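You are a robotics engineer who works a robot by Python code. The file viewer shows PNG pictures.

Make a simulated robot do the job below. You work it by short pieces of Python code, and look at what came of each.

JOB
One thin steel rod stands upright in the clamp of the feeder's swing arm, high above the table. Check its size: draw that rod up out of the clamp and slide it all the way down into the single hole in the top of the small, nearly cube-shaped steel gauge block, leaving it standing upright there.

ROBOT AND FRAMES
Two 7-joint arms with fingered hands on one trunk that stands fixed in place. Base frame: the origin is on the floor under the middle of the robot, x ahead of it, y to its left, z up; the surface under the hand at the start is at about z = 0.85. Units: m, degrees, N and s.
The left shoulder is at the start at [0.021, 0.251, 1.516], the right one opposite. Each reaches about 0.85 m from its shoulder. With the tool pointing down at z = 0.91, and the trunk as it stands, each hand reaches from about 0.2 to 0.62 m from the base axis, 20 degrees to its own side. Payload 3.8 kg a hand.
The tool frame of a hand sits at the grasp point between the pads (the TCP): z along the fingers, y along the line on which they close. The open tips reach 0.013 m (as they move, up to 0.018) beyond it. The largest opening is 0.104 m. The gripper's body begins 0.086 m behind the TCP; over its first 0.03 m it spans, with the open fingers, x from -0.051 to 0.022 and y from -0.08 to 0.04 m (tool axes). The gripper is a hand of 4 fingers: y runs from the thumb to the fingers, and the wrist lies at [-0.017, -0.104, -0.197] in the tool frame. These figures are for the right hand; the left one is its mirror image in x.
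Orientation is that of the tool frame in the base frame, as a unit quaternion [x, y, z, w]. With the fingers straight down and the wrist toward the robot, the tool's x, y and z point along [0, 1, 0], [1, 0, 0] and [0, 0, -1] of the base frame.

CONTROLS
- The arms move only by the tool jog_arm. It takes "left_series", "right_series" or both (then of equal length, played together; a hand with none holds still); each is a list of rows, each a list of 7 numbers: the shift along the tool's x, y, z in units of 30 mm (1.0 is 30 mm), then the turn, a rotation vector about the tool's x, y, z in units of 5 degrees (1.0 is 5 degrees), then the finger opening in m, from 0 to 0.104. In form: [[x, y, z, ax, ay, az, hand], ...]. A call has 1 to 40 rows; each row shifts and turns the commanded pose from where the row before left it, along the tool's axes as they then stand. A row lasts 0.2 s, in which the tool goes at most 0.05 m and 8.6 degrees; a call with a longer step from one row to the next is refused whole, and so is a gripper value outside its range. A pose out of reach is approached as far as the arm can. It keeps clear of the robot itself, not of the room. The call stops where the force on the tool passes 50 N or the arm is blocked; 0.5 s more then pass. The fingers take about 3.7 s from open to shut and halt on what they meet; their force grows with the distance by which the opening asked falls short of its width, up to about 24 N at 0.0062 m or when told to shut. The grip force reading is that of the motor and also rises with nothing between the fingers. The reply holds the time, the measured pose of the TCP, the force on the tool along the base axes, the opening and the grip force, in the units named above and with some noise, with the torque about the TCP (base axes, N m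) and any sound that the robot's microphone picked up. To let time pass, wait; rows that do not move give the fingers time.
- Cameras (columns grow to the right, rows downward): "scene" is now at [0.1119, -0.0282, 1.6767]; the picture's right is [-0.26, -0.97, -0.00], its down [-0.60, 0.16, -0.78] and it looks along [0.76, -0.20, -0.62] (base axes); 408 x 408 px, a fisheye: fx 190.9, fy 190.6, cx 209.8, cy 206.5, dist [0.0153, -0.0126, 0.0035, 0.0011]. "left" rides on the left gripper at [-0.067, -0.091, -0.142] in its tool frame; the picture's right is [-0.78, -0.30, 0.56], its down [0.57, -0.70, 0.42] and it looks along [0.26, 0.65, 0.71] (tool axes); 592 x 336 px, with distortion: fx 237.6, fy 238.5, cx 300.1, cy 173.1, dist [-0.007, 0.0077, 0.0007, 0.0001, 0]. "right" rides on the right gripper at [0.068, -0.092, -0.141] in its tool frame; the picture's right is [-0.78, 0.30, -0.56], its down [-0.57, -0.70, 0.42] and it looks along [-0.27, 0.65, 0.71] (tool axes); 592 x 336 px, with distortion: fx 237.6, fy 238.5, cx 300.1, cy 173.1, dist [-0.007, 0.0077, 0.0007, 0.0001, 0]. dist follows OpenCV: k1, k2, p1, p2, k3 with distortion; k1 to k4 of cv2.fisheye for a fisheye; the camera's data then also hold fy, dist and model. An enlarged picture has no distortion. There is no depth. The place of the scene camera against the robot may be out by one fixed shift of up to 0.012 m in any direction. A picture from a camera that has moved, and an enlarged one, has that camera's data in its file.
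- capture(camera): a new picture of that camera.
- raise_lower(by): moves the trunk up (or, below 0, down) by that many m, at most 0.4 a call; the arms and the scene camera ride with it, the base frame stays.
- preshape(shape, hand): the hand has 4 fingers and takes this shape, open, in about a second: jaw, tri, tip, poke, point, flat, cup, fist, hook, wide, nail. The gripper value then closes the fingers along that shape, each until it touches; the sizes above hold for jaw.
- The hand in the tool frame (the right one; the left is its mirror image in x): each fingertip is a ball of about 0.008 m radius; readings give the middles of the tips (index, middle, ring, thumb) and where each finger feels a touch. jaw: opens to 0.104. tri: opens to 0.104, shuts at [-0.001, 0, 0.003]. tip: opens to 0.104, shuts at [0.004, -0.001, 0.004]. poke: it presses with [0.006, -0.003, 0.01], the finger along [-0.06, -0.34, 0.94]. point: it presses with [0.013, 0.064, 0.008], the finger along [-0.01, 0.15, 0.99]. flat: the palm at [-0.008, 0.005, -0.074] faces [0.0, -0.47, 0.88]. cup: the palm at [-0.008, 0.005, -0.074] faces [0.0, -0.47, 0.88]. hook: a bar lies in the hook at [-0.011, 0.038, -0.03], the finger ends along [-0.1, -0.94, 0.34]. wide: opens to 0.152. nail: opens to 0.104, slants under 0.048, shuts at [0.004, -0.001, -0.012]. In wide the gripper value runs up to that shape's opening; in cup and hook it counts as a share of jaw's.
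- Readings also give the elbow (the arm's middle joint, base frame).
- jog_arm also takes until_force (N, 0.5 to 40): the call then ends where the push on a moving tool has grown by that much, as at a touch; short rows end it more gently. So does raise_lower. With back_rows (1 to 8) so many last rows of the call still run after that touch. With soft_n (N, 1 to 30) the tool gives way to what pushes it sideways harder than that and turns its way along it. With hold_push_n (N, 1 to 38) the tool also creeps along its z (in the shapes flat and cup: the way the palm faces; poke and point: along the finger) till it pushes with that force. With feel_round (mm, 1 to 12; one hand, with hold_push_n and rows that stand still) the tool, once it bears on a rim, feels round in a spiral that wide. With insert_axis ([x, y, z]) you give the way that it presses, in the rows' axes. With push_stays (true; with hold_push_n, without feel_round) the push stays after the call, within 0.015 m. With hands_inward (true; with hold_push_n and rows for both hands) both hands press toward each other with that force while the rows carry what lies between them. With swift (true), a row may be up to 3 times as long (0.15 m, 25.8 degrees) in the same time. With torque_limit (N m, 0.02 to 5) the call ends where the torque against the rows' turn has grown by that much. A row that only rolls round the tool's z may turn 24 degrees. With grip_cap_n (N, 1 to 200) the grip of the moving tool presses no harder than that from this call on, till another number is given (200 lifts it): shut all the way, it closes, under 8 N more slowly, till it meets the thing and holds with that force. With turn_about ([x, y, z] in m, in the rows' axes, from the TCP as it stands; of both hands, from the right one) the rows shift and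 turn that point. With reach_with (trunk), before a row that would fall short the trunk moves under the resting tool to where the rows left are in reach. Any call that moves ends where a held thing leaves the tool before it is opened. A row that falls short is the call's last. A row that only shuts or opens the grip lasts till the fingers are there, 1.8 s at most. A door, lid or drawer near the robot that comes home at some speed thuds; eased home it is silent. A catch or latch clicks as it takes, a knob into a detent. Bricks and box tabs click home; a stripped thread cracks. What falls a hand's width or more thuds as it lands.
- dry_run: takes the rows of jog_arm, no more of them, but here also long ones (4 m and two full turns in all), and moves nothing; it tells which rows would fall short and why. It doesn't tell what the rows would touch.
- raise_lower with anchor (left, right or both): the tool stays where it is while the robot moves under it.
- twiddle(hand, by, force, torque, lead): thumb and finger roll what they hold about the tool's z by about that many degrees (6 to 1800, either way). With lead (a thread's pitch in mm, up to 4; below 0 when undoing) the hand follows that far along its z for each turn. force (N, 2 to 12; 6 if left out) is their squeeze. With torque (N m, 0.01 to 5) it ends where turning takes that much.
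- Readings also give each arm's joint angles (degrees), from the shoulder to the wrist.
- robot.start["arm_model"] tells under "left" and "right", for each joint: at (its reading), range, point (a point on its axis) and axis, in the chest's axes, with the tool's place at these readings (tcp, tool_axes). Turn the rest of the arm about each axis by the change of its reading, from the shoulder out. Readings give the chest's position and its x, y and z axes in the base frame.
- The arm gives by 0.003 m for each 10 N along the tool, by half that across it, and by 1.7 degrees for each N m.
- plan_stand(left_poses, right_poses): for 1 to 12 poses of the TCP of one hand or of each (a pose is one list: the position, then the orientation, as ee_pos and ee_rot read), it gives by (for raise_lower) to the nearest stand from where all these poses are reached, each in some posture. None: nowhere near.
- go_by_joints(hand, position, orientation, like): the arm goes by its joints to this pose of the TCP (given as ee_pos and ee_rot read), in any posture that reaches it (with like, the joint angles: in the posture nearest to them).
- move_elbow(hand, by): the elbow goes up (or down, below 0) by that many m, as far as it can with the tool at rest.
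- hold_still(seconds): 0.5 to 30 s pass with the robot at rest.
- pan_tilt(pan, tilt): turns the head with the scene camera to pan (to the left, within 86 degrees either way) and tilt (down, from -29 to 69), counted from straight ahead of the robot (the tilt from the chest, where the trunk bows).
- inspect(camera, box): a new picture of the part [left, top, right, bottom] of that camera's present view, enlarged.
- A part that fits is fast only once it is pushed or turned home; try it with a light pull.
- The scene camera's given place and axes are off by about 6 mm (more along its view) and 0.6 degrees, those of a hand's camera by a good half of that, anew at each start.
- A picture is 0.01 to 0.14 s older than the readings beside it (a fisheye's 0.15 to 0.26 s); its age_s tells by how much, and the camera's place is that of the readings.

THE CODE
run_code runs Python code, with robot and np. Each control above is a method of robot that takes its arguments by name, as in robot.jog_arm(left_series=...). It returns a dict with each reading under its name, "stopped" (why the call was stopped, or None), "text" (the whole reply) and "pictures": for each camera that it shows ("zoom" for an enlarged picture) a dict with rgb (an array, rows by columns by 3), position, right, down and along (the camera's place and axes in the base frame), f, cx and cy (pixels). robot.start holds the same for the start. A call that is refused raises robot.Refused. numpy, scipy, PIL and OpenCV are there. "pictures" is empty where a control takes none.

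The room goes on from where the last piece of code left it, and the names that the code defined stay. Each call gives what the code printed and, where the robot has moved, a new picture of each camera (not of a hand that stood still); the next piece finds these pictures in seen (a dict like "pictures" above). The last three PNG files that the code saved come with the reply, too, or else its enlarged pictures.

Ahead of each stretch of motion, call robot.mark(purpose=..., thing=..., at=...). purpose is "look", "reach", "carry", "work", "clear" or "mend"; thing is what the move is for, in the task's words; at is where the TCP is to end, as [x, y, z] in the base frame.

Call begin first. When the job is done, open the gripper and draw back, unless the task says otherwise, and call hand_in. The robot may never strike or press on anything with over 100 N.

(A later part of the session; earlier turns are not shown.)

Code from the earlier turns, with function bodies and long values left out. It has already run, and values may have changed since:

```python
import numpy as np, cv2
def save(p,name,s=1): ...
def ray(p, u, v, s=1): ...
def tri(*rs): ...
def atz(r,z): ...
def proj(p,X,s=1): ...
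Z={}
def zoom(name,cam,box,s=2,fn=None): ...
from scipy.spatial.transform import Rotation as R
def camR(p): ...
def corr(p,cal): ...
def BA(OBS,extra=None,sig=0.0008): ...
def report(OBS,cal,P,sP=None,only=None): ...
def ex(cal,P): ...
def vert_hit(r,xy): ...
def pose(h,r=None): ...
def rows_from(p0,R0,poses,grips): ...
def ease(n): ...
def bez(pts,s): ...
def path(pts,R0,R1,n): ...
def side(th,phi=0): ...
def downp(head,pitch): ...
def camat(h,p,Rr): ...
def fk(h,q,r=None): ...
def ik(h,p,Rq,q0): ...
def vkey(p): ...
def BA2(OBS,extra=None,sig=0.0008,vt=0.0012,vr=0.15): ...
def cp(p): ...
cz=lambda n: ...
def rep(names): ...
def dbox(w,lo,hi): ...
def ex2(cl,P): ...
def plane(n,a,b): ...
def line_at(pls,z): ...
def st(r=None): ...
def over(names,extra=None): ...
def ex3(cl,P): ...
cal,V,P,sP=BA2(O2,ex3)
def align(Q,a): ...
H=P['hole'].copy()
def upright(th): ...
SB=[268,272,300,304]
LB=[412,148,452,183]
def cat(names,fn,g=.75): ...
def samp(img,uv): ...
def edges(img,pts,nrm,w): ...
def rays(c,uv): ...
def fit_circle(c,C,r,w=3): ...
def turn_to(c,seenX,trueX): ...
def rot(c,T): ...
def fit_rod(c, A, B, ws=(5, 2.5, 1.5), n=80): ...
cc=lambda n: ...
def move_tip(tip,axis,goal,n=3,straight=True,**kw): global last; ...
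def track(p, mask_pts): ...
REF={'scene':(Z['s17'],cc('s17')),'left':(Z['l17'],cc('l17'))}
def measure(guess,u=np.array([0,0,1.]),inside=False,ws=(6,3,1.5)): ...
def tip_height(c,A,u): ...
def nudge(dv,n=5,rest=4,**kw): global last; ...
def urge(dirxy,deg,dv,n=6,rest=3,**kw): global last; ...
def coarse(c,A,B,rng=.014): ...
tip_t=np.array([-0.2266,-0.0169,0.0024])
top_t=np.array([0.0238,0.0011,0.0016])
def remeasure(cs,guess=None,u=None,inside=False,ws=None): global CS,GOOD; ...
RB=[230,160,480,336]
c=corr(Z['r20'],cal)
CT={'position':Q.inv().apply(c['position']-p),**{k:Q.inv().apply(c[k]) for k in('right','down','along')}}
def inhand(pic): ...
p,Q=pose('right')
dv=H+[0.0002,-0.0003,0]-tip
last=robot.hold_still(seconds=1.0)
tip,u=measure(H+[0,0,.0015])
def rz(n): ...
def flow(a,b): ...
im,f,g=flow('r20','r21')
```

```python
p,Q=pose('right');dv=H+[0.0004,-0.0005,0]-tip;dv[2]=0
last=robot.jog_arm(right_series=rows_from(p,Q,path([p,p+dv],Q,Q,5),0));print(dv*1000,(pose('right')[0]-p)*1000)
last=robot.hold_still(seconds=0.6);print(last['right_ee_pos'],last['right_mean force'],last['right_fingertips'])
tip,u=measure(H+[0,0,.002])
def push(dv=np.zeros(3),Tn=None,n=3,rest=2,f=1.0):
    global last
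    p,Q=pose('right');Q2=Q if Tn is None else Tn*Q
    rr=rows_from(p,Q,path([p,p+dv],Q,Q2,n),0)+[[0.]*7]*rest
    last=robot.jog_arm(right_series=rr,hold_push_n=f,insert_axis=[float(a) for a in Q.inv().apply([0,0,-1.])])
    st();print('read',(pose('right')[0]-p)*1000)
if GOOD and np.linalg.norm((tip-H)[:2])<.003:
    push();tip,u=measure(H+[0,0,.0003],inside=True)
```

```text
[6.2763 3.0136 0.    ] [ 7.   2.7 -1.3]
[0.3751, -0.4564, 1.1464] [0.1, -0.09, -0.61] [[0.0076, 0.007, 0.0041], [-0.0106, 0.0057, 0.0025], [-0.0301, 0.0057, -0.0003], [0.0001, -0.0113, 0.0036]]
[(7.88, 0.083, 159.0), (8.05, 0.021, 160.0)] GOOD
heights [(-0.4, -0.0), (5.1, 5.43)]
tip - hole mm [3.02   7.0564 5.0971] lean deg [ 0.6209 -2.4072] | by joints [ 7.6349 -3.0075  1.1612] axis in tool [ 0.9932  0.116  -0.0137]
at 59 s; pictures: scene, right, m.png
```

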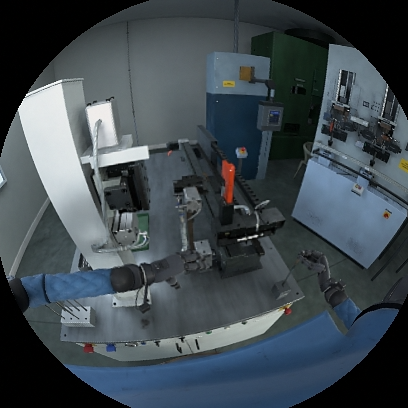

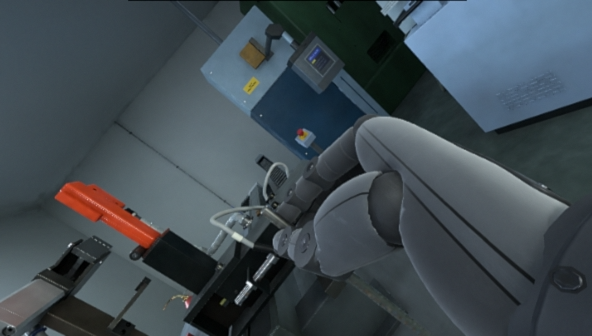

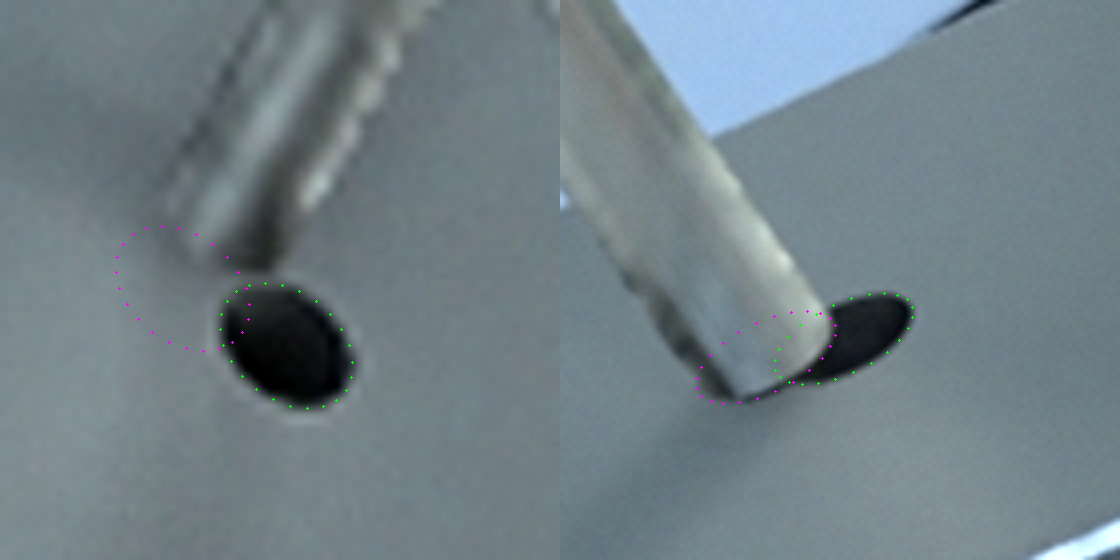

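```python
push(np.array([-.002,-.001,0]),n=2,rest=4)
tip,u=measure(H+[0,0,.0003],inside=True)
```

```text
time_s: 60.1
right_ee_pos: [0.3738, -0.4584, 1.1452]
right_ee_rot: [0.652, 0.267, 0.676, -0.216]
right_contact_force: [0.6, 0.5, 1.1]
right_mean force: [0.11, 0.05, -0.18]
right_moment: [-0.03, -0.01, 0.01]
right_gripper_width: 0.0014
right_grasp_force: 16.1
right_shape: jaw
right_fingertips: [[0.0076, 0.007, 0.0041], [-0.0106, 0.0057, 0.0025], [-0.0301, 0.0057, -0.0003], [0.0001, -0.0113, 0.0036]]
right_touch: [[0.0081, 0.0025, 0.0042], [-0.0122, 0.0006, 0.0029], [-0.029, -0.0009, 0.0017], [-0.0007, -0.0061, 0.0028]]
right_joint angles: [-30.5, 32.1, 12.5, 87.3, 6.7, 32.9, 114.7]
right_elbow: [-0.0905, -0.426, 1.2663]
right joints allow a turn about the tool's z of: [80.0, -80.0] 
stopped: None
read [-1.3 -2.  -1.2]
[(7.95, 0.083, 159.0), (8.07, 0.017, 160.0)] GOOD
tip - hole mm [2.2208 0.612  0.3   ] lean deg [ 0.1538 -0.7459] | by joints [ 7.0617 -5.0886 -0.0284] axis in tool [0.9959 0.091  0.0009]
at 60 s; pictures: scene, m.png
```

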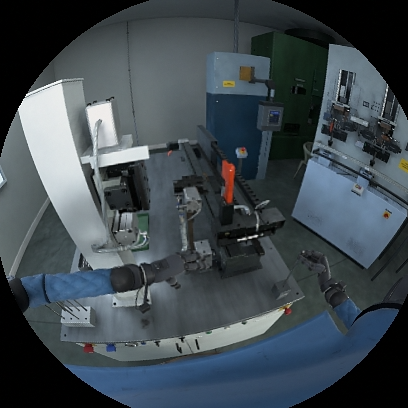

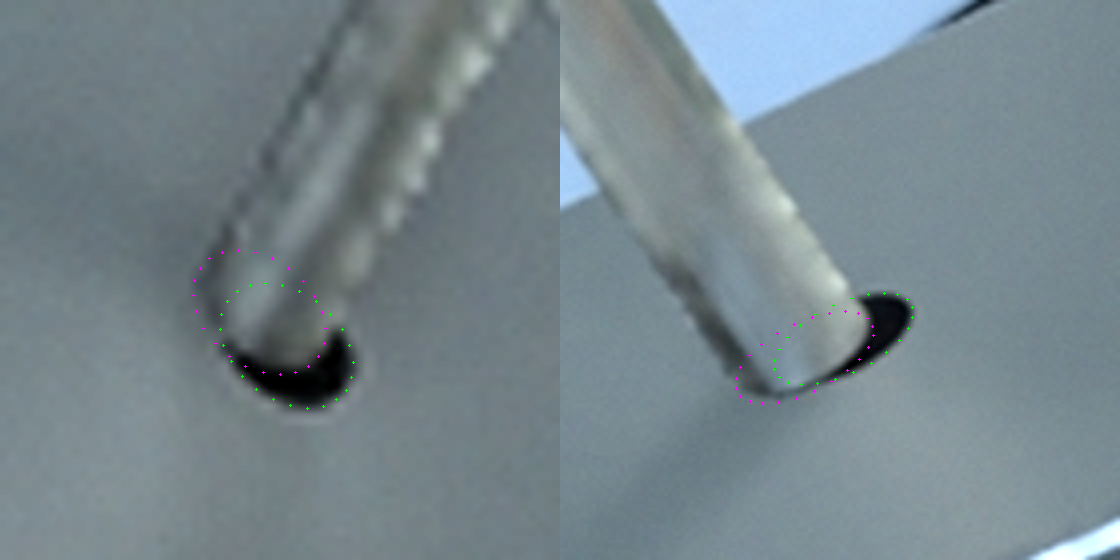

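```python
d=(H-tip);d[2]=0;d/=np.linalg.norm(d)
push(d*.007,n=8,rest=2)
tip,u=measure(H+[0,0,.0003],inside=True)
```

```text
time_s: 62.3
right_ee_pos: [0.3678, -0.4598, 1.1456]
right_ee_rot: [0.652, 0.268, 0.675, -0.216]
right_contact_force: [0.4, 0.1, -0.7]
right_mean force: [0.18, -0.21, 0.05]
right_moment: [-0.01, -0.04, -0.03]
right_gripper_width: 0.0017
right_grasp_force: 15.8
right_shape: jaw
right_fingertips: [[0.0076, 0.007, 0.0041], [-0.0106, 0.0057, 0.0025], [-0.0307, 0.0051, 0.0012], [0.0001, -0.0113, 0.0036]]
right_touch: [[0.0082, 0.0025, 0.0041], [-0.0112, 0.0006, 0.0034], [-0.0291, -0.0015, 0.0031], [-0.0003, -0.0062, 0.0031]]
right_joint angles: [-31.7, 32.1, 13.0, 87.8, 6.9, 33.4, 114.7]
right_elbow: [-0.0982, -0.4288, 1.2726]
right joints allow a turn about the tool's z of: [70.0, -80.0] 
stopped: None
read [-6.  -1.4  0.4]
[(7.93, 0.085, 159.0), (8.07, 0.021, 159.0)] GOOD
tip - hole mm [2.2295 0.1873 0.3   ] lean deg [-1.5051 -0.8434] | by joints [ 0.8609 -6.9108  0.3655] axis in tool [ 0.9969  0.0745 -0.0242]
at 62 s; pictures: scene, right, m.png
```

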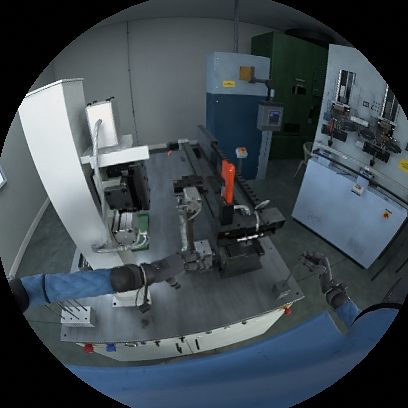

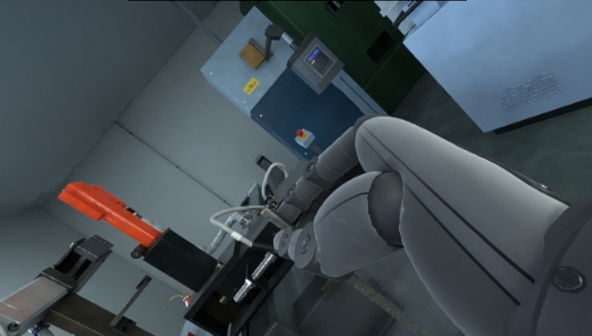

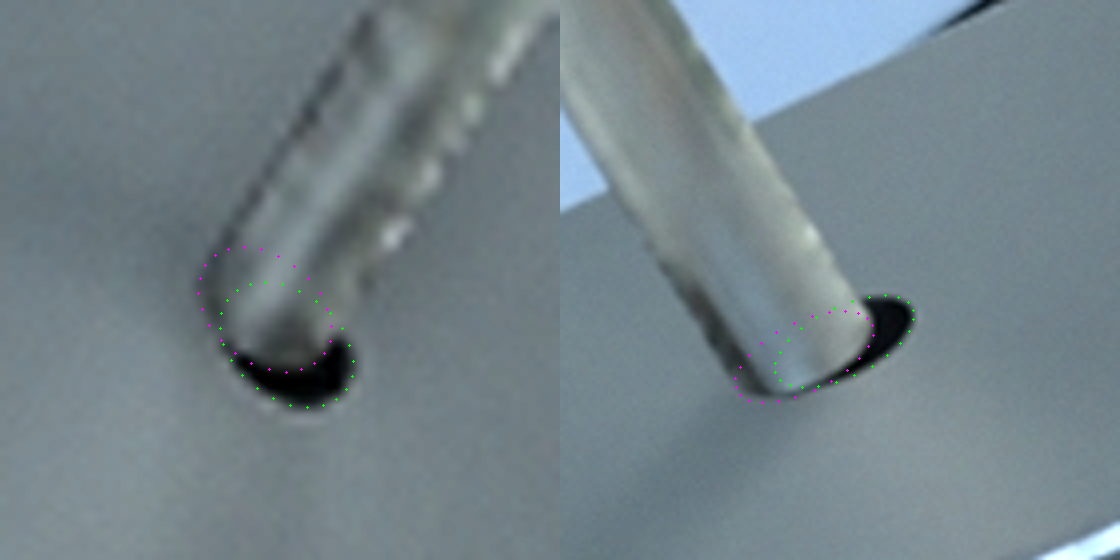

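```python
def tipturn(d,deg): return R.from_rotvec(np.cross([0,0,-1.],d)*np.radians(deg))
d=(H-tip);d[2]=0;d/=np.linalg.norm(d)
push(d*.003,tipturn(d,2.2),n=8,rest=3)
tip,u=measure(H+[0,0,.0003],inside=True)
```

```text
time_s: 64.8
right_ee_pos: [0.3631, -0.4604, 1.1463]
right_ee_rot: [0.665, 0.264, 0.663, -0.22]
right_contact_force: [1.0, -0.2, 0.4]
right_mean force: [0.56, 0.21, 0.86]
right_moment: [0.0, -0.05, -0.02]
right_gripper_width: 0.0017
right_grasp_force: 16.0
right_shape: jaw
right_fingertips: [[0.0076, 0.007, 0.0041], [-0.0106, 0.0057, 0.0025], [-0.0307, 0.0051, 0.0012], [0.0001, -0.0113, 0.0036]]
right_touch: [[0.0084, 0.0019, 0.0041], [-0.0106, 0.0013, 0.0024], [-0.0293, -0.0007, 0.0044], [0.0, -0.005, 0.0026]]
right_joint angles: [-33.5, 32.9, 13.5, 89.9, 7.2, 30.7, 115.0]
right_elbow: [-0.1032, -0.4339, 1.2776]
right joints allow a turn about the tool's z of: [70.0, -90.0] 
stopped: None
read [-4.7 -0.6  0.7]
[(7.85, 0.082, 159.0), (8.08, 0.021, 156.0)] GOOD
tip - hole mm [-0.2887  1.0595  0.3   ] lean deg [-1.6618 -1.6325] | by joints [-12.2648  -7.8354   1.0858] axis in tool [ 0.9961  0.0605 -0.0645]
at 65 s; pictures: scene, right, m.png
```

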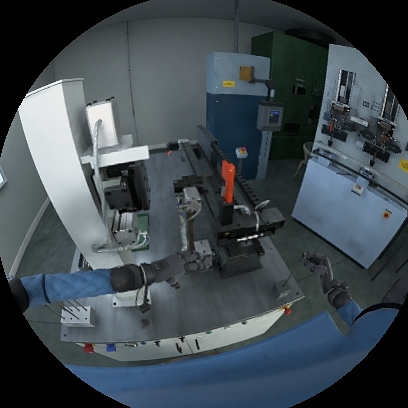

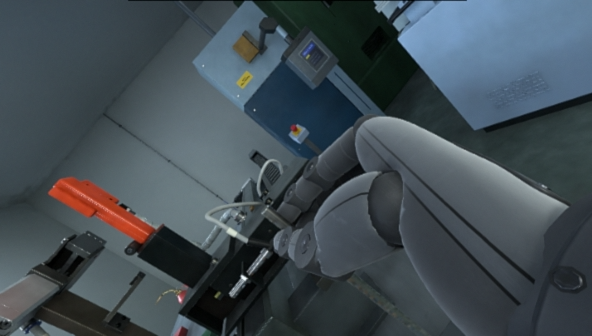

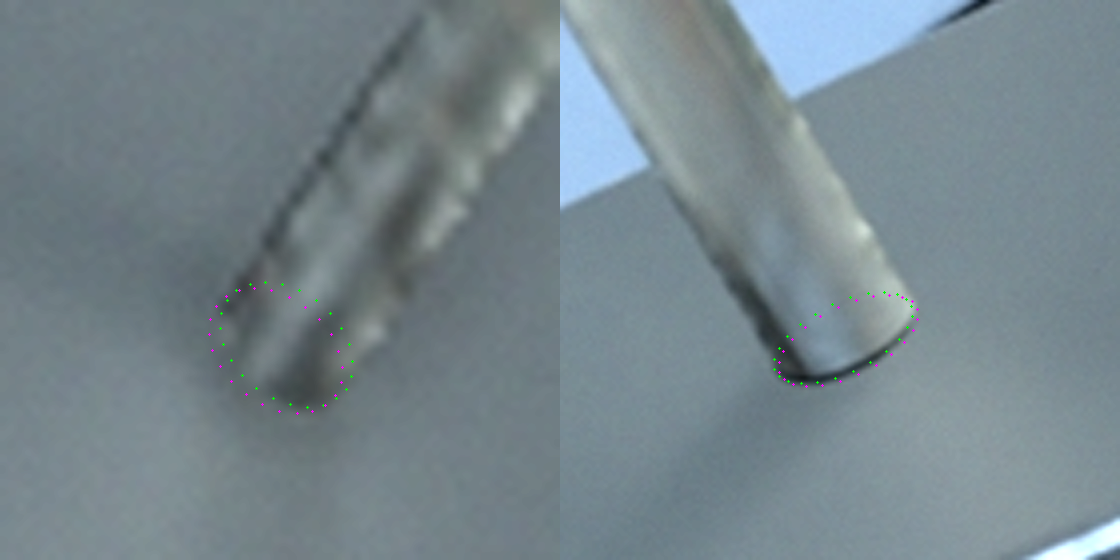

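```python
last=robot.hold_still(seconds=0.5);print(last['right_ee_pos'],last['right_mean force'],last['right_moment'])
def avg(cam,b,n=5):
    ps=[robot.inspect(camera=cam,box=b)['pictures']['zoom'] for i in range(n)];p=dict(ps[-1]);p['cam']=cam
    p['f32']=np.mean([q['rgb'] for q in ps],0);p['rgb']=p['f32'].round().astype(np.uint8);c,s=track(p,None);print(cam,'shift',s);return c
cs=[avg('scene',SB),avg('left',LB)];tip,u=remeasure(cs,H+[0,0,.0003],inside=True)
def rect(c,hw=.008,N=640):
    o=c['position'];v=H-o;v/=np.linalg.norm(v);r=np.cross(v,[0,0,1]);r/=np.linalg.norm(r);dn=np.cross(v,r)
    t=np.linspace(-hw,hw,N);X=H+r*t[None,:,None]+dn*t[:,None,None]
    im=samp(c.get('f32',c['rgb']),proj(c,X.reshape(-1,3)).reshape(N,N,2));im=np.clip((im-15)*2.8,0,255).astype(np.uint8)
    for a in np.linspace(0,6.283,25):
        q=np.array([np.cos(a),np.sin(a),0])*.004;cv2.circle(im,(int((q@r+hw)/2/hw*N),int((q@dn+hw)/2/hw*N)),1,(0,255,0),-1)
    for s in(-.004,.004):
        for y in range(0,N//2,20):cv2.circle(im,(int((s+hw)/2/hw*N),y),1,(0,255,0),-1)
    return im
save(np.hstack([rect(c) for c in cs]),'n.png');save(np.hstack([rect(REF[k][1]) for k in('scene','left')]),'o.png')
```

```text
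[0.3631, -0.4604, 1.1464] [0.1, 0.02, -0.1] [-0.03, -0.07, -0.05]
scene shift [ 0.1026 -0.0097]
left shift [0.1223 0.2178]
[(7.86, 0.083, 159.0), (8.08, 0.018, 157.0)] GOOD
tip - hole mm [-0.2851  1.0896  0.3   ] lean deg [-1.6894 -1.3169] | by joints [-12.2648  -7.8354   1.1858] axis in tool [ 0.9965  0.056  -0.0613]
at 65 s; pictures: scene, m.png, n.png, o.png
```

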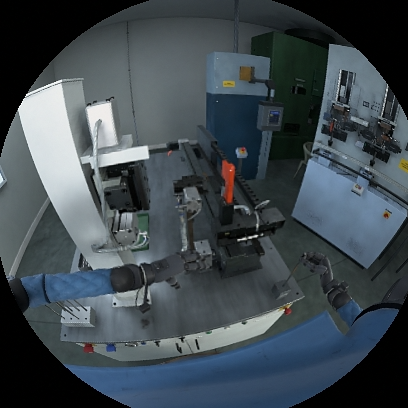

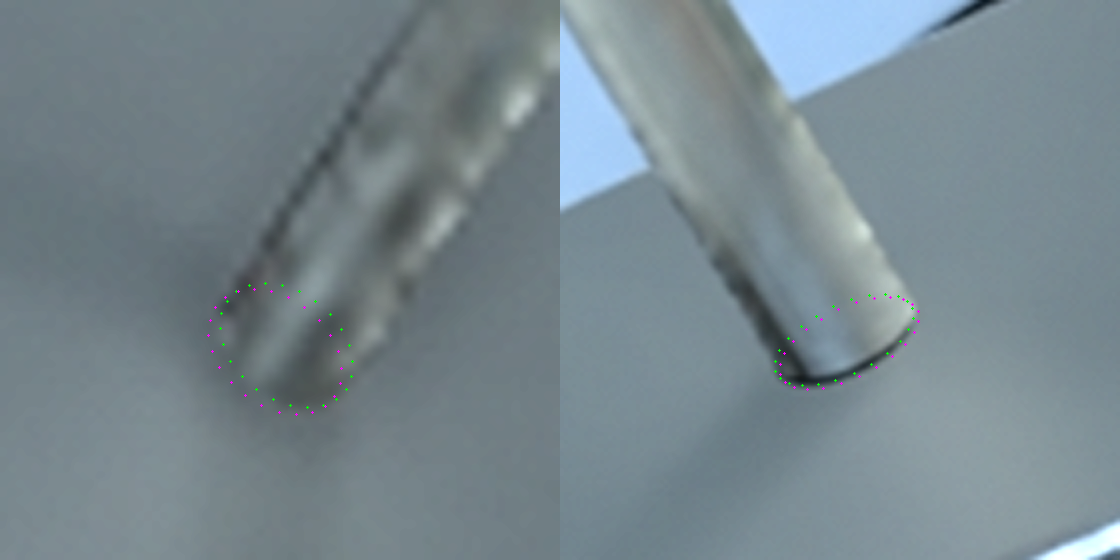

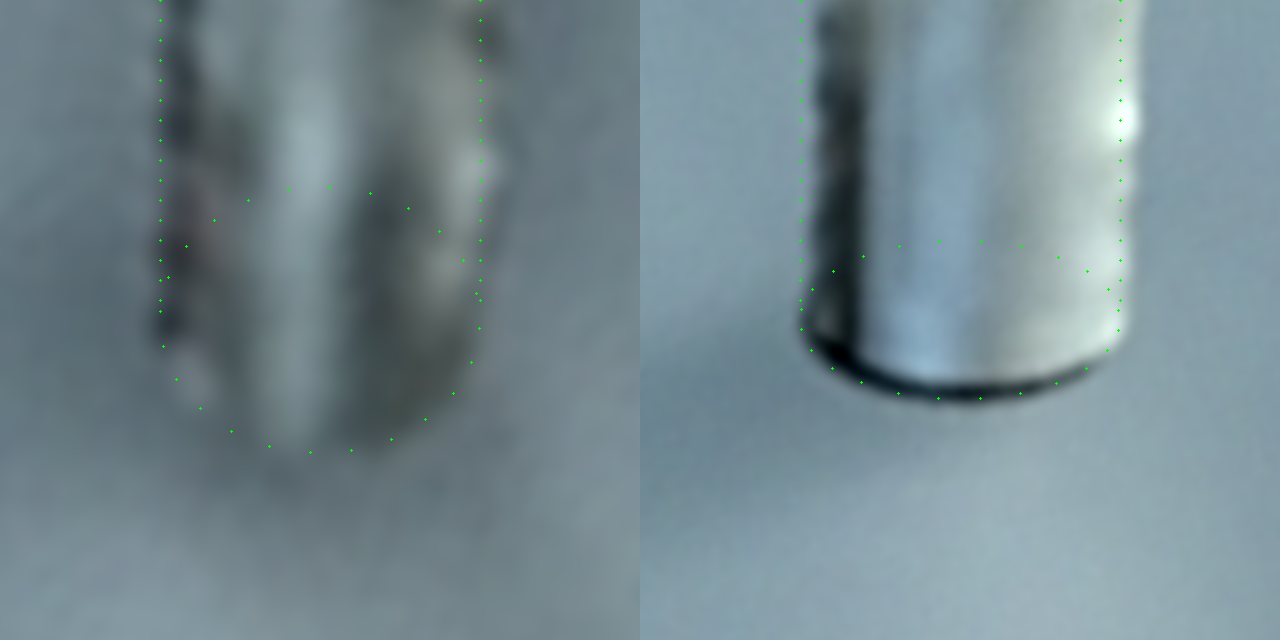

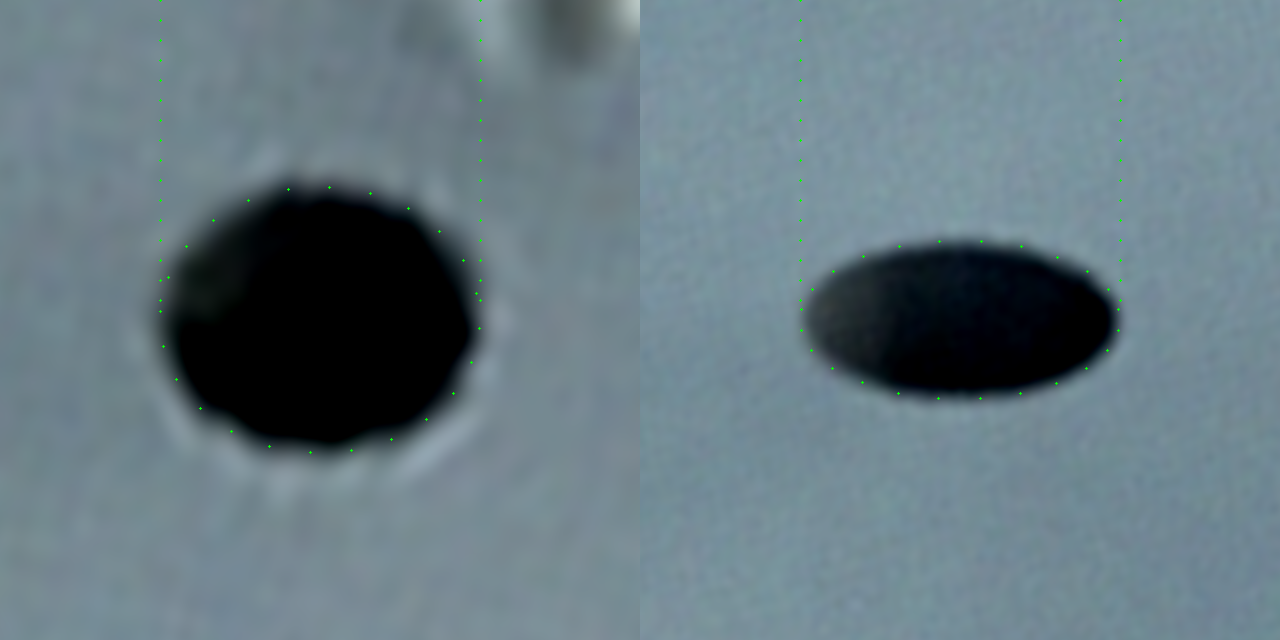

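```python
p_mouth=pose('right')[0].copy()
push(np.array([.006,.001,0]),tipturn(np.array([1.,-.25,0]),1.8),n=7,rest=2,f=4.0)
cs=[avg('scene',SB,3),avg('left',LB,3)];tip,u=remeasure(cs,H+[0,0,.0003],inside=True)
save(np.hstack([rect(c) for c in cs]),'m.png')
```

```text
time_s: 67.2
right_ee_pos: [0.369, -0.4592, 1.1447]
right_ee_rot: [0.655, 0.269, 0.672, -0.216]
right_contact_force: [0.0, -1.3, 2.7]
right_mean force: [0.25, -0.11, 2.64]
right_moment: [-0.04, -0.02, 0.0]
right_gripper_width: 0.0015
right_grasp_force: 16.6
right_shape: jaw
right_fingertips: [[0.0075, 0.0081, 0.0035], [-0.0106, 0.0057, 0.0025], [-0.0302, 0.0041, 0.0007], [0.0009, -0.0121, 0.0035]]
right_touch: [[0.0081, 0.0033, 0.0038], [-0.0109, 0.0005, 0.0035], [-0.0292, -0.0011, 0.0033], [-0.0006, -0.0051, 0.0029]]
right_joint angles: [-31.4, 32.4, 12.7, 87.7, 6.9, 32.8, 114.3]
right_elbow: [-0.0926, -0.4269, 1.2738]
right joints allow a turn about the tool's z of: [70.0, -80.0] 
stopped: None
read [ 5.9  1.2 -1.7]
scene shift [ 0.1489 -0.1879]
left shift [-0.1862  0.3761]
[(7.93, 0.083, 159.0), (8.08, 0.02, 157.0)] GOOD
tip - hole mm [-0.2354  0.7095  0.3   ] lean deg [-0.2198 -0.7722] | by joints [ 0.3481 -7.2752 -0.5589] axis in tool [ 0.9962  0.0864 -0.0148]
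at 67 s; pictures: scene, right, m.png
```

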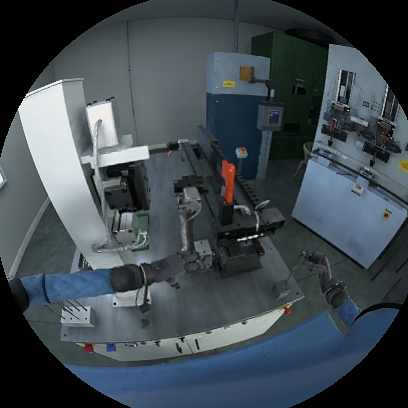

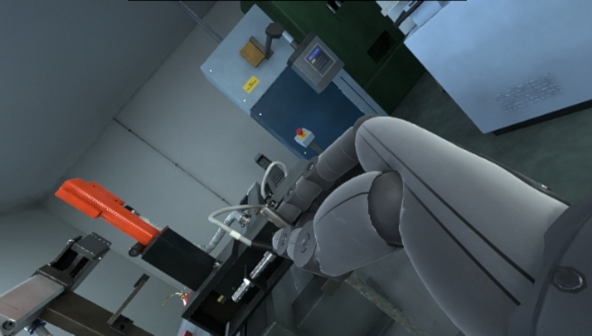

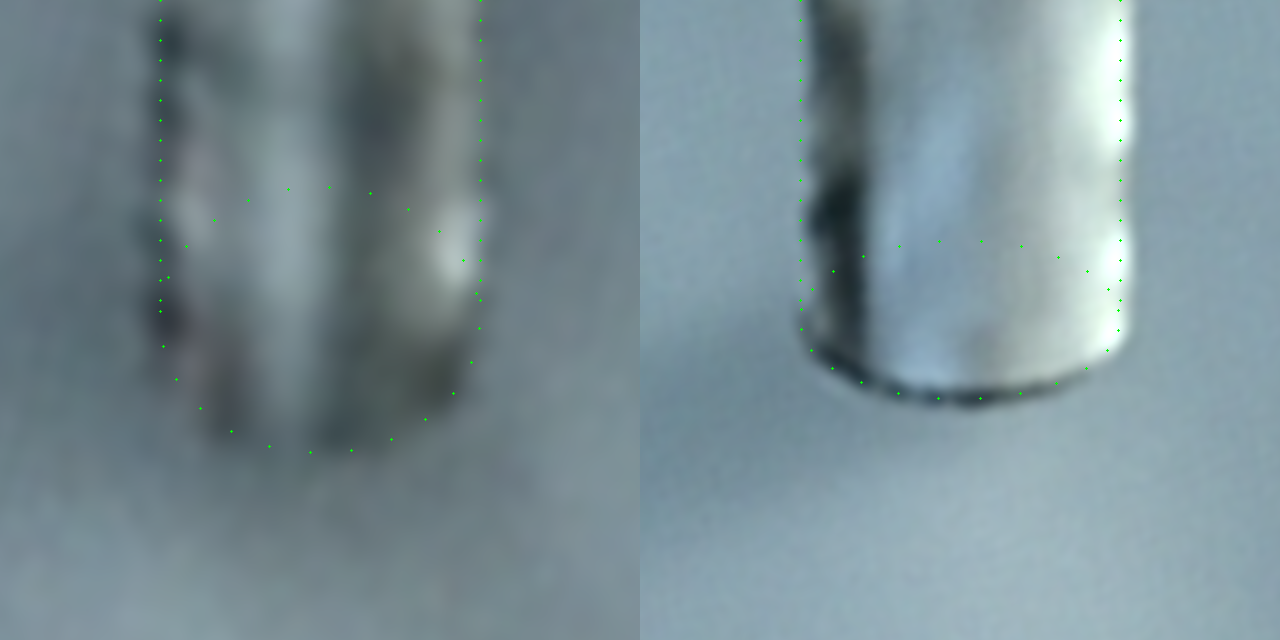

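```python
def look(n=3):
    global tip,u,cs
    cs=[avg('scene',SB,n),avg('left',LB,n)];tip,u=remeasure(cs,H+[0,0,.0003],inside=True)
    save(np.hstack([rect(c) for c in cs]),'m.png')
d=np.array([.35,-.94,0]);push(d*.007,tipturn(d,1.4),n=10,rest=3,f=1.0);look()
```

```text
time_s: 70.1
right_ee_pos: [0.3713, -0.466, 1.1429]
right_ee_rot: [0.654, 0.277, 0.672, -0.209]
right_contact_force: [0.3, 0.6, -0.1]
right_mean force: [-0.13, 0.03, -0.51]
right_moment: [0.08, 0.02, 0.01]
right_gripper_width: 0.0023
right_grasp_force: 15.8
right_shape: jaw
right_fingertips: [[0.0075, 0.0081, 0.0035], [-0.0106, 0.0057, 0.0025], [-0.0299, 0.0035, -0.0005], [0.0, -0.012, 0.0036]]
right_touch: [[0.0084, 0.0027, 0.0044], [-0.0106, -0.0008, 0.0036], [-0.0294, -0.0029, 0.0031], [-0.0006, -0.006, 0.004]]
right_joint angles: [-30.4, 33.0, 12.6, 85.8, 6.7, 34.1, 114.1]
right_elbow: [-0.091, -0.4331, 1.2712]
right joints allow a turn about the tool's z of: [80.0, -80.0] 
stopped: None
read [ 2.3 -6.8 -1.8]
scene shift [0.137  0.0602]
left shift [0.0492 0.0084]
[(8.01, 0.077, 160.0), (8.23, 0.013, 143.0)] BAD FIT
tip - hole mm [0.0314 0.1356 0.3   ] lean deg [ 0.2682 -2.2747] | by joints [  4.598  -18.5005  -2.2978] axis in tool [ 0.9908  0.132  -0.0312]
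at 70 s; pictures: scene, right, m.png
```

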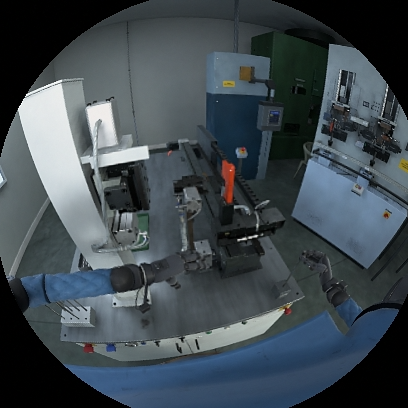

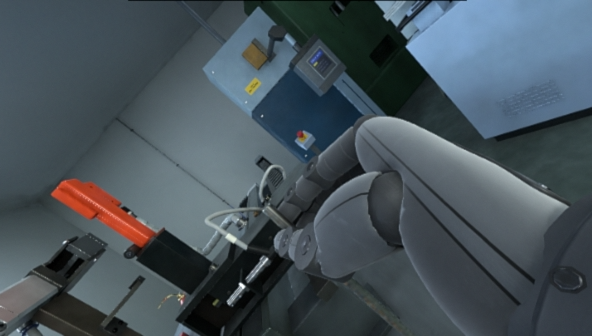

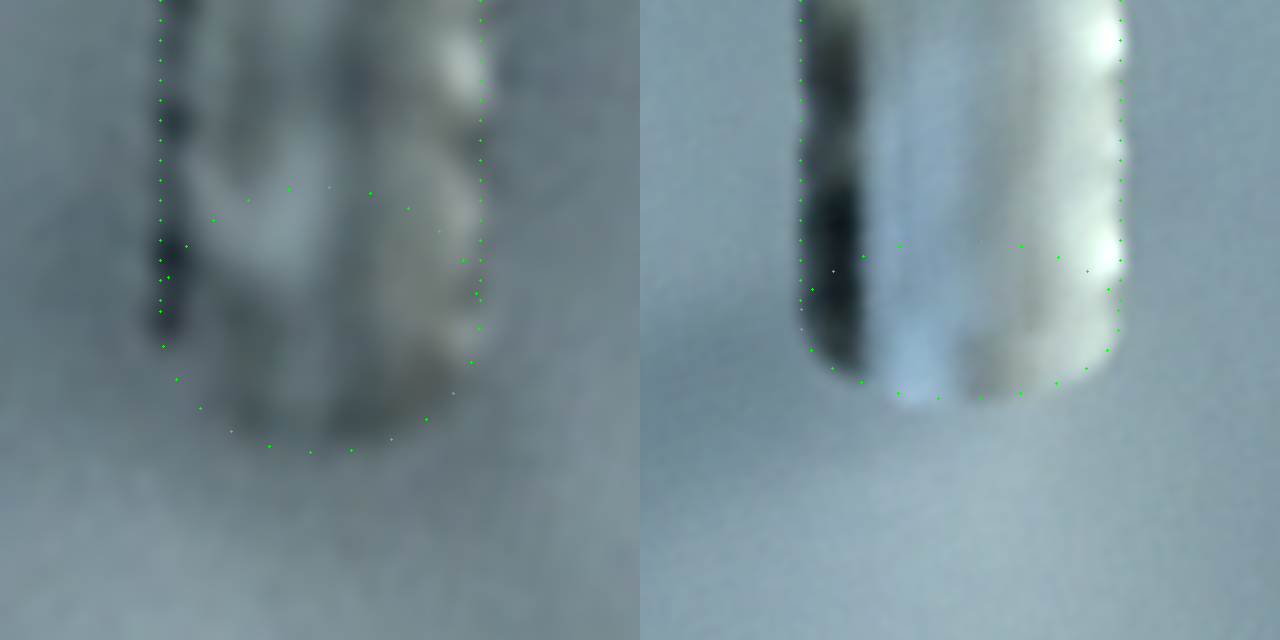

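```python
p,Q=pose('right');dv=np.r_[np.array([.3703,-.4566])-p[:2],0]
push(dv,tipturn(-d,1.2),n=6,rest=3,f=3.0);look()
```

```text
time_s: 72.3
right_ee_pos: [0.3715, -0.4561, 1.1352]
right_ee_rot: [0.657, 0.27, 0.67, -0.214]
right_contact_force: [-0.7, -0.3, 0.4]
right_mean force: [-0.15, 0.04, 0.23]
right_moment: [-0.05, 0.02, -0.01]
right_gripper_width: 0.003
right_grasp_force: 15.6
right_shape: jaw
right_fingertips: [[0.0068, 0.008, 0.0026], [-0.0106, 0.0057, 0.0025], [-0.0298, 0.004, 0.001], [-0.001, -0.0124, 0.0029]]
right_touch: [[0.0081, 0.0024, 0.0029], [-0.0109, 0.001, 0.003], [-0.0289, -0.0008, 0.0023], [-0.0011, -0.006, 0.0032]]
right_joint angles: [-30.4, 32.0, 11.8, 86.3, 6.7, 33.2, 113.5]
right_elbow: [-0.089, -0.4236, 1.271]
right joints allow a turn about the tool's z of: [80.0, -80.0] 
stopped: None
read [ 0.2  9.9 -7.7]
scene shift [ 0.1161 -0.1094]
left shift [ 0.001  -0.5062]
[(7.92, 0.081, 159.0), (8.05, 0.019, 159.0)] GOOD
tip - hole mm [-0.0293  0.4641  0.3   ] lean deg [ 0.3109 -0.6397] | by joints [  1.9836  -5.5199 -10.0626] axis in tool [ 0.9956  0.0927 -0.0129]
at 72 s; pictures: scene, right, m.png
```

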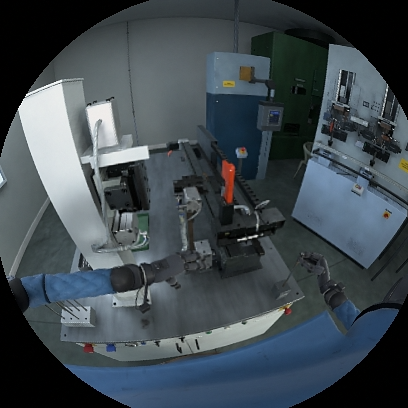

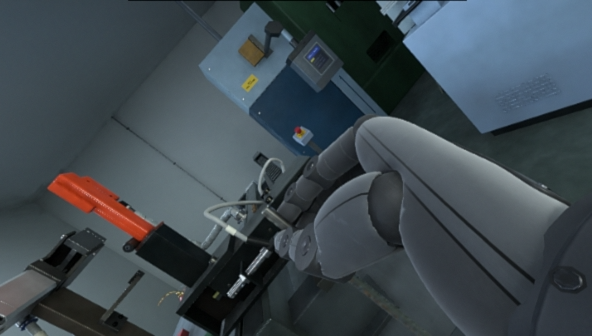

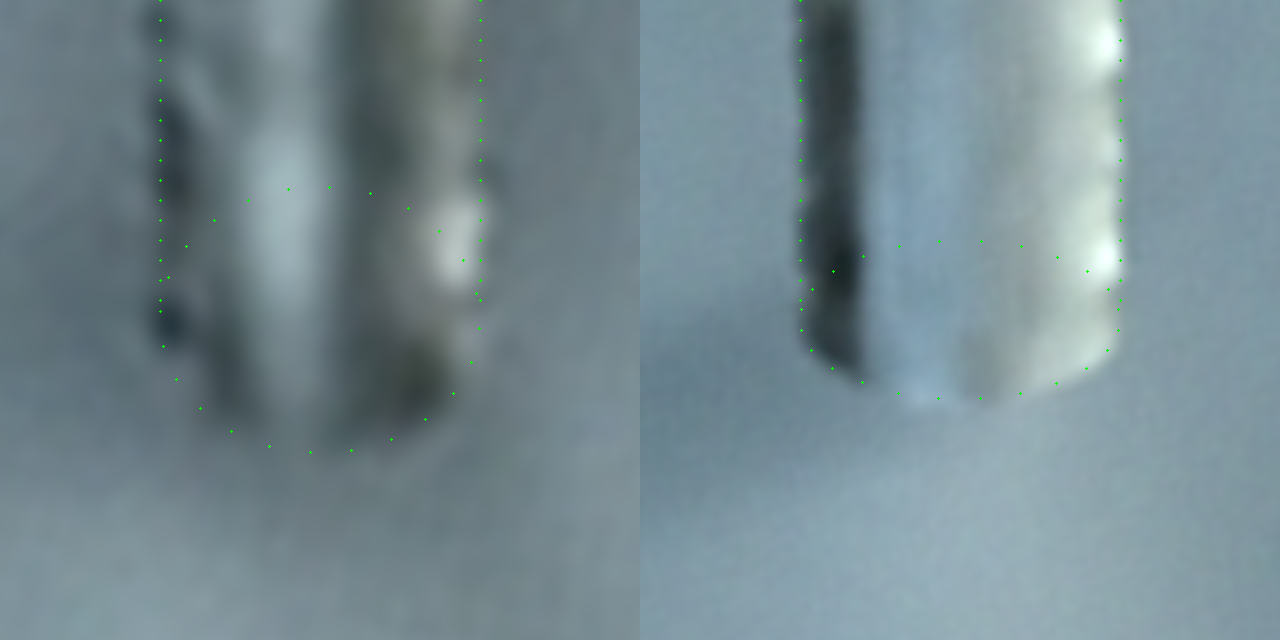

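```python
p,Q=pose('right');off=np.array([-.0008,.001,0])
ps=[(p+off*min(1,(i+1)/3)+[0,0,-.002*(i+1)],Q) for i in range(33)]
robot.mark(purpose='work',thing='thin steel rod (slide it all the way down the gauge hole)',at=[float(a) for a in p+off+[0,0,-.05]])
last=robot.jog_arm(right_series=rows_from(p,Q,ps,0),until_force=6);st();print('depth',(1.1457-pose('right')[0][2])*1000)
look(1);zoom('l22','left',[340,45,470,200]);zoom('s22','scene',[265,238,335,308]);cat(['l22','s22'],'v')
```

```text
time_s: 76.5
right_ee_pos: [0.3698, -0.4543, 1.1033]
right_ee_rot: [0.658, 0.271, 0.67, -0.214]
right_contact_force: [-1.1, 0.8, -4.6]
right_moment: [-0.05, 0.01, 0.05]
right_gripper_width: 0.0028
right_grasp_force: 15.8
right_shape: jaw
right_fingertips: [[0.0072, 0.0069, 0.0029], [-0.0106, 0.0057, 0.0025], [-0.0298, 0.004, 0.001], [-0.001, -0.0124, 0.0029]]
right_touch: [[0.008, 0.0025, 0.0027], [-0.0104, -0.0008, 0.0025], [-0.0289, -0.0012, 0.0019], [-0.0015, -0.0064, 0.0035]]
right_joint angles: [-26.5, 30.7, 8.7, 78.2, 5.9, 38.4, 112.3]
right_elbow: [-0.0783, -0.4168, 1.2568]
right joints allow a turn about the tool's z of: [70.0, -50.0]
stopped in row 18 (right hand): the force on the tool changed by as much as was asked; the commanded pose now lies on the row's line, as far along as the tool got 
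stopped: stopped in row 18 (right hand): the force on the tool changed by as much as was asked; the commanded pose now lies on the row's line, as far along as the tool got
depth 42.39999999999999
scene shift [0.3277 0.1776]
left shift [0.5185 0.1627]
[(7.85, 0.084, 159.0), (8.03, 0.02, 160.0)] GOOD
tip - hole mm [-0.0472  0.694   0.3   ] lean deg [-0.2334 -0.1129] | by joints [  0.0773  -4.1209 -41.9613] axis in tool [ 0.9966  0.0803 -0.0161]
at 76 s; pictures: scene, right, s22.png, vl22.png, vs22.png
```

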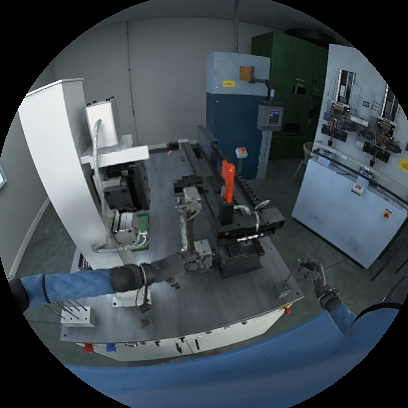

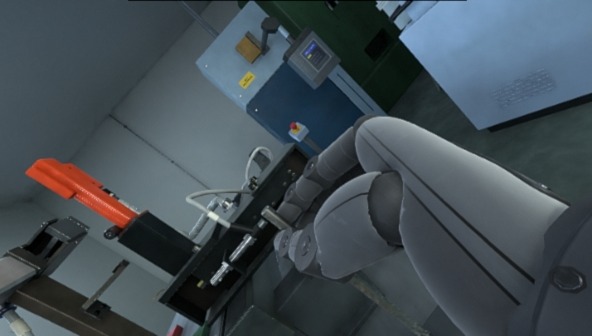

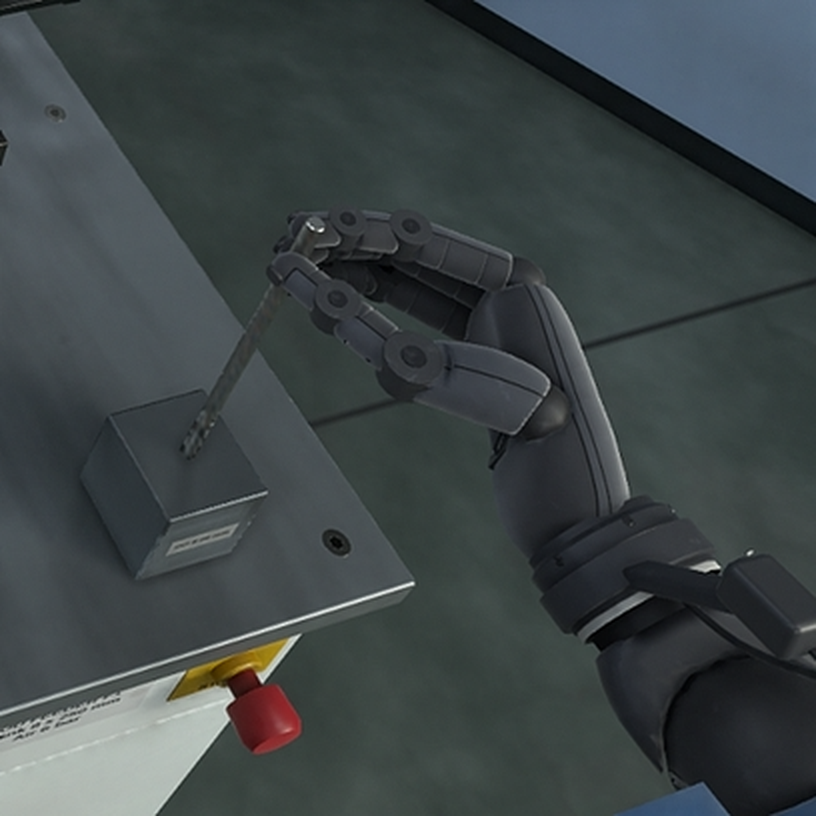

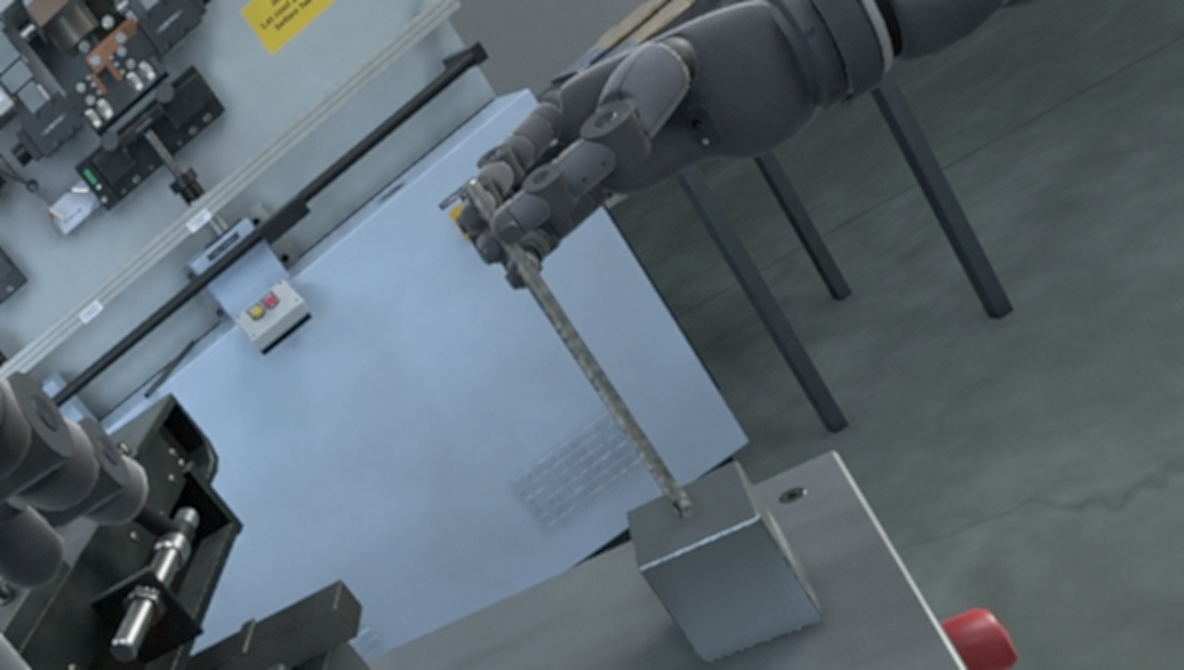

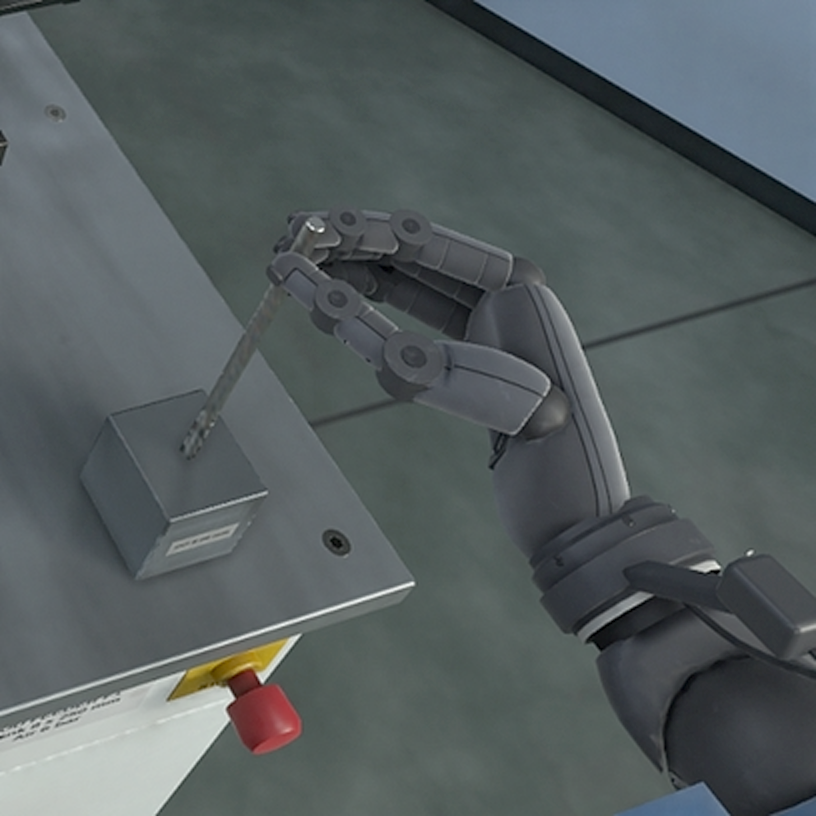

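```python
rz('r23')
push(n=1,rest=11,f=10.0);print('depth',(1.1457-pose('right')[0][2])*1000)
look(1);rz('r24')
save(np.hstack([cv2.resize(np.clip(Z[n]['rgb'][50:220,90:260]*1.8,0,255).astype(np.uint8),None,fx=2.4,fy=2.4,interpolation=cv2.INTER_CUBIC) for n in('r21','r23','r24')]),'g.png')
```

```text
time_s: 79.0
right_ee_pos: [0.371, -0.4551, 1.0993]
right_ee_rot: [0.65, 0.273, 0.676, -0.212]
right_contact_force: [-3.5, 0.4, 9.1]
right_mean force: [-3.11, 0.74, 7.68]
right_moment: [0.0, 0.02, 0.02]
right_gripper_width: 0.0018
right_grasp_force: 16.1
right_shape: jaw
right_fingertips: [[0.0072, 0.0069, 0.0038], [-0.0106, 0.0057, 0.0025], [-0.0298, 0.004, 0.001], [0.0009, -0.012, 0.0035]]
right_touch: [[0.0079, 0.0017, 0.0037], [-0.0116, 0.0003, 0.003], [-0.0288, -0.003, 0.0027], [-0.0002, -0.0061, 0.0035]]
right_joint angles: [-24.8, 30.4, 7.9, 75.3, 5.9, 40.9, 112.2]
right_elbow: [-0.0682, -0.4163, 1.2548]
right joints allow a turn about the tool's z of: [70.0, -50.0] 
stopped: None
read [ 1.2 -0.8 -4. ]
depth 46.4
scene shift [-0.2004 -1.4711]
left shift [-1.2208  0.5648]
[(7.9, 0.086, 160.0), (8.04, 0.021, 160.0)] GOOD
tip - hole mm [0.0701 0.2929 0.3   ] lean deg [ 0.1334 -0.1471] | by joints [  5.95    -4.6055 -45.8977] axis in tool [0.9953 0.097  0.005 ]
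at 79 s; pictures: scene, right, m.png, g.png
```

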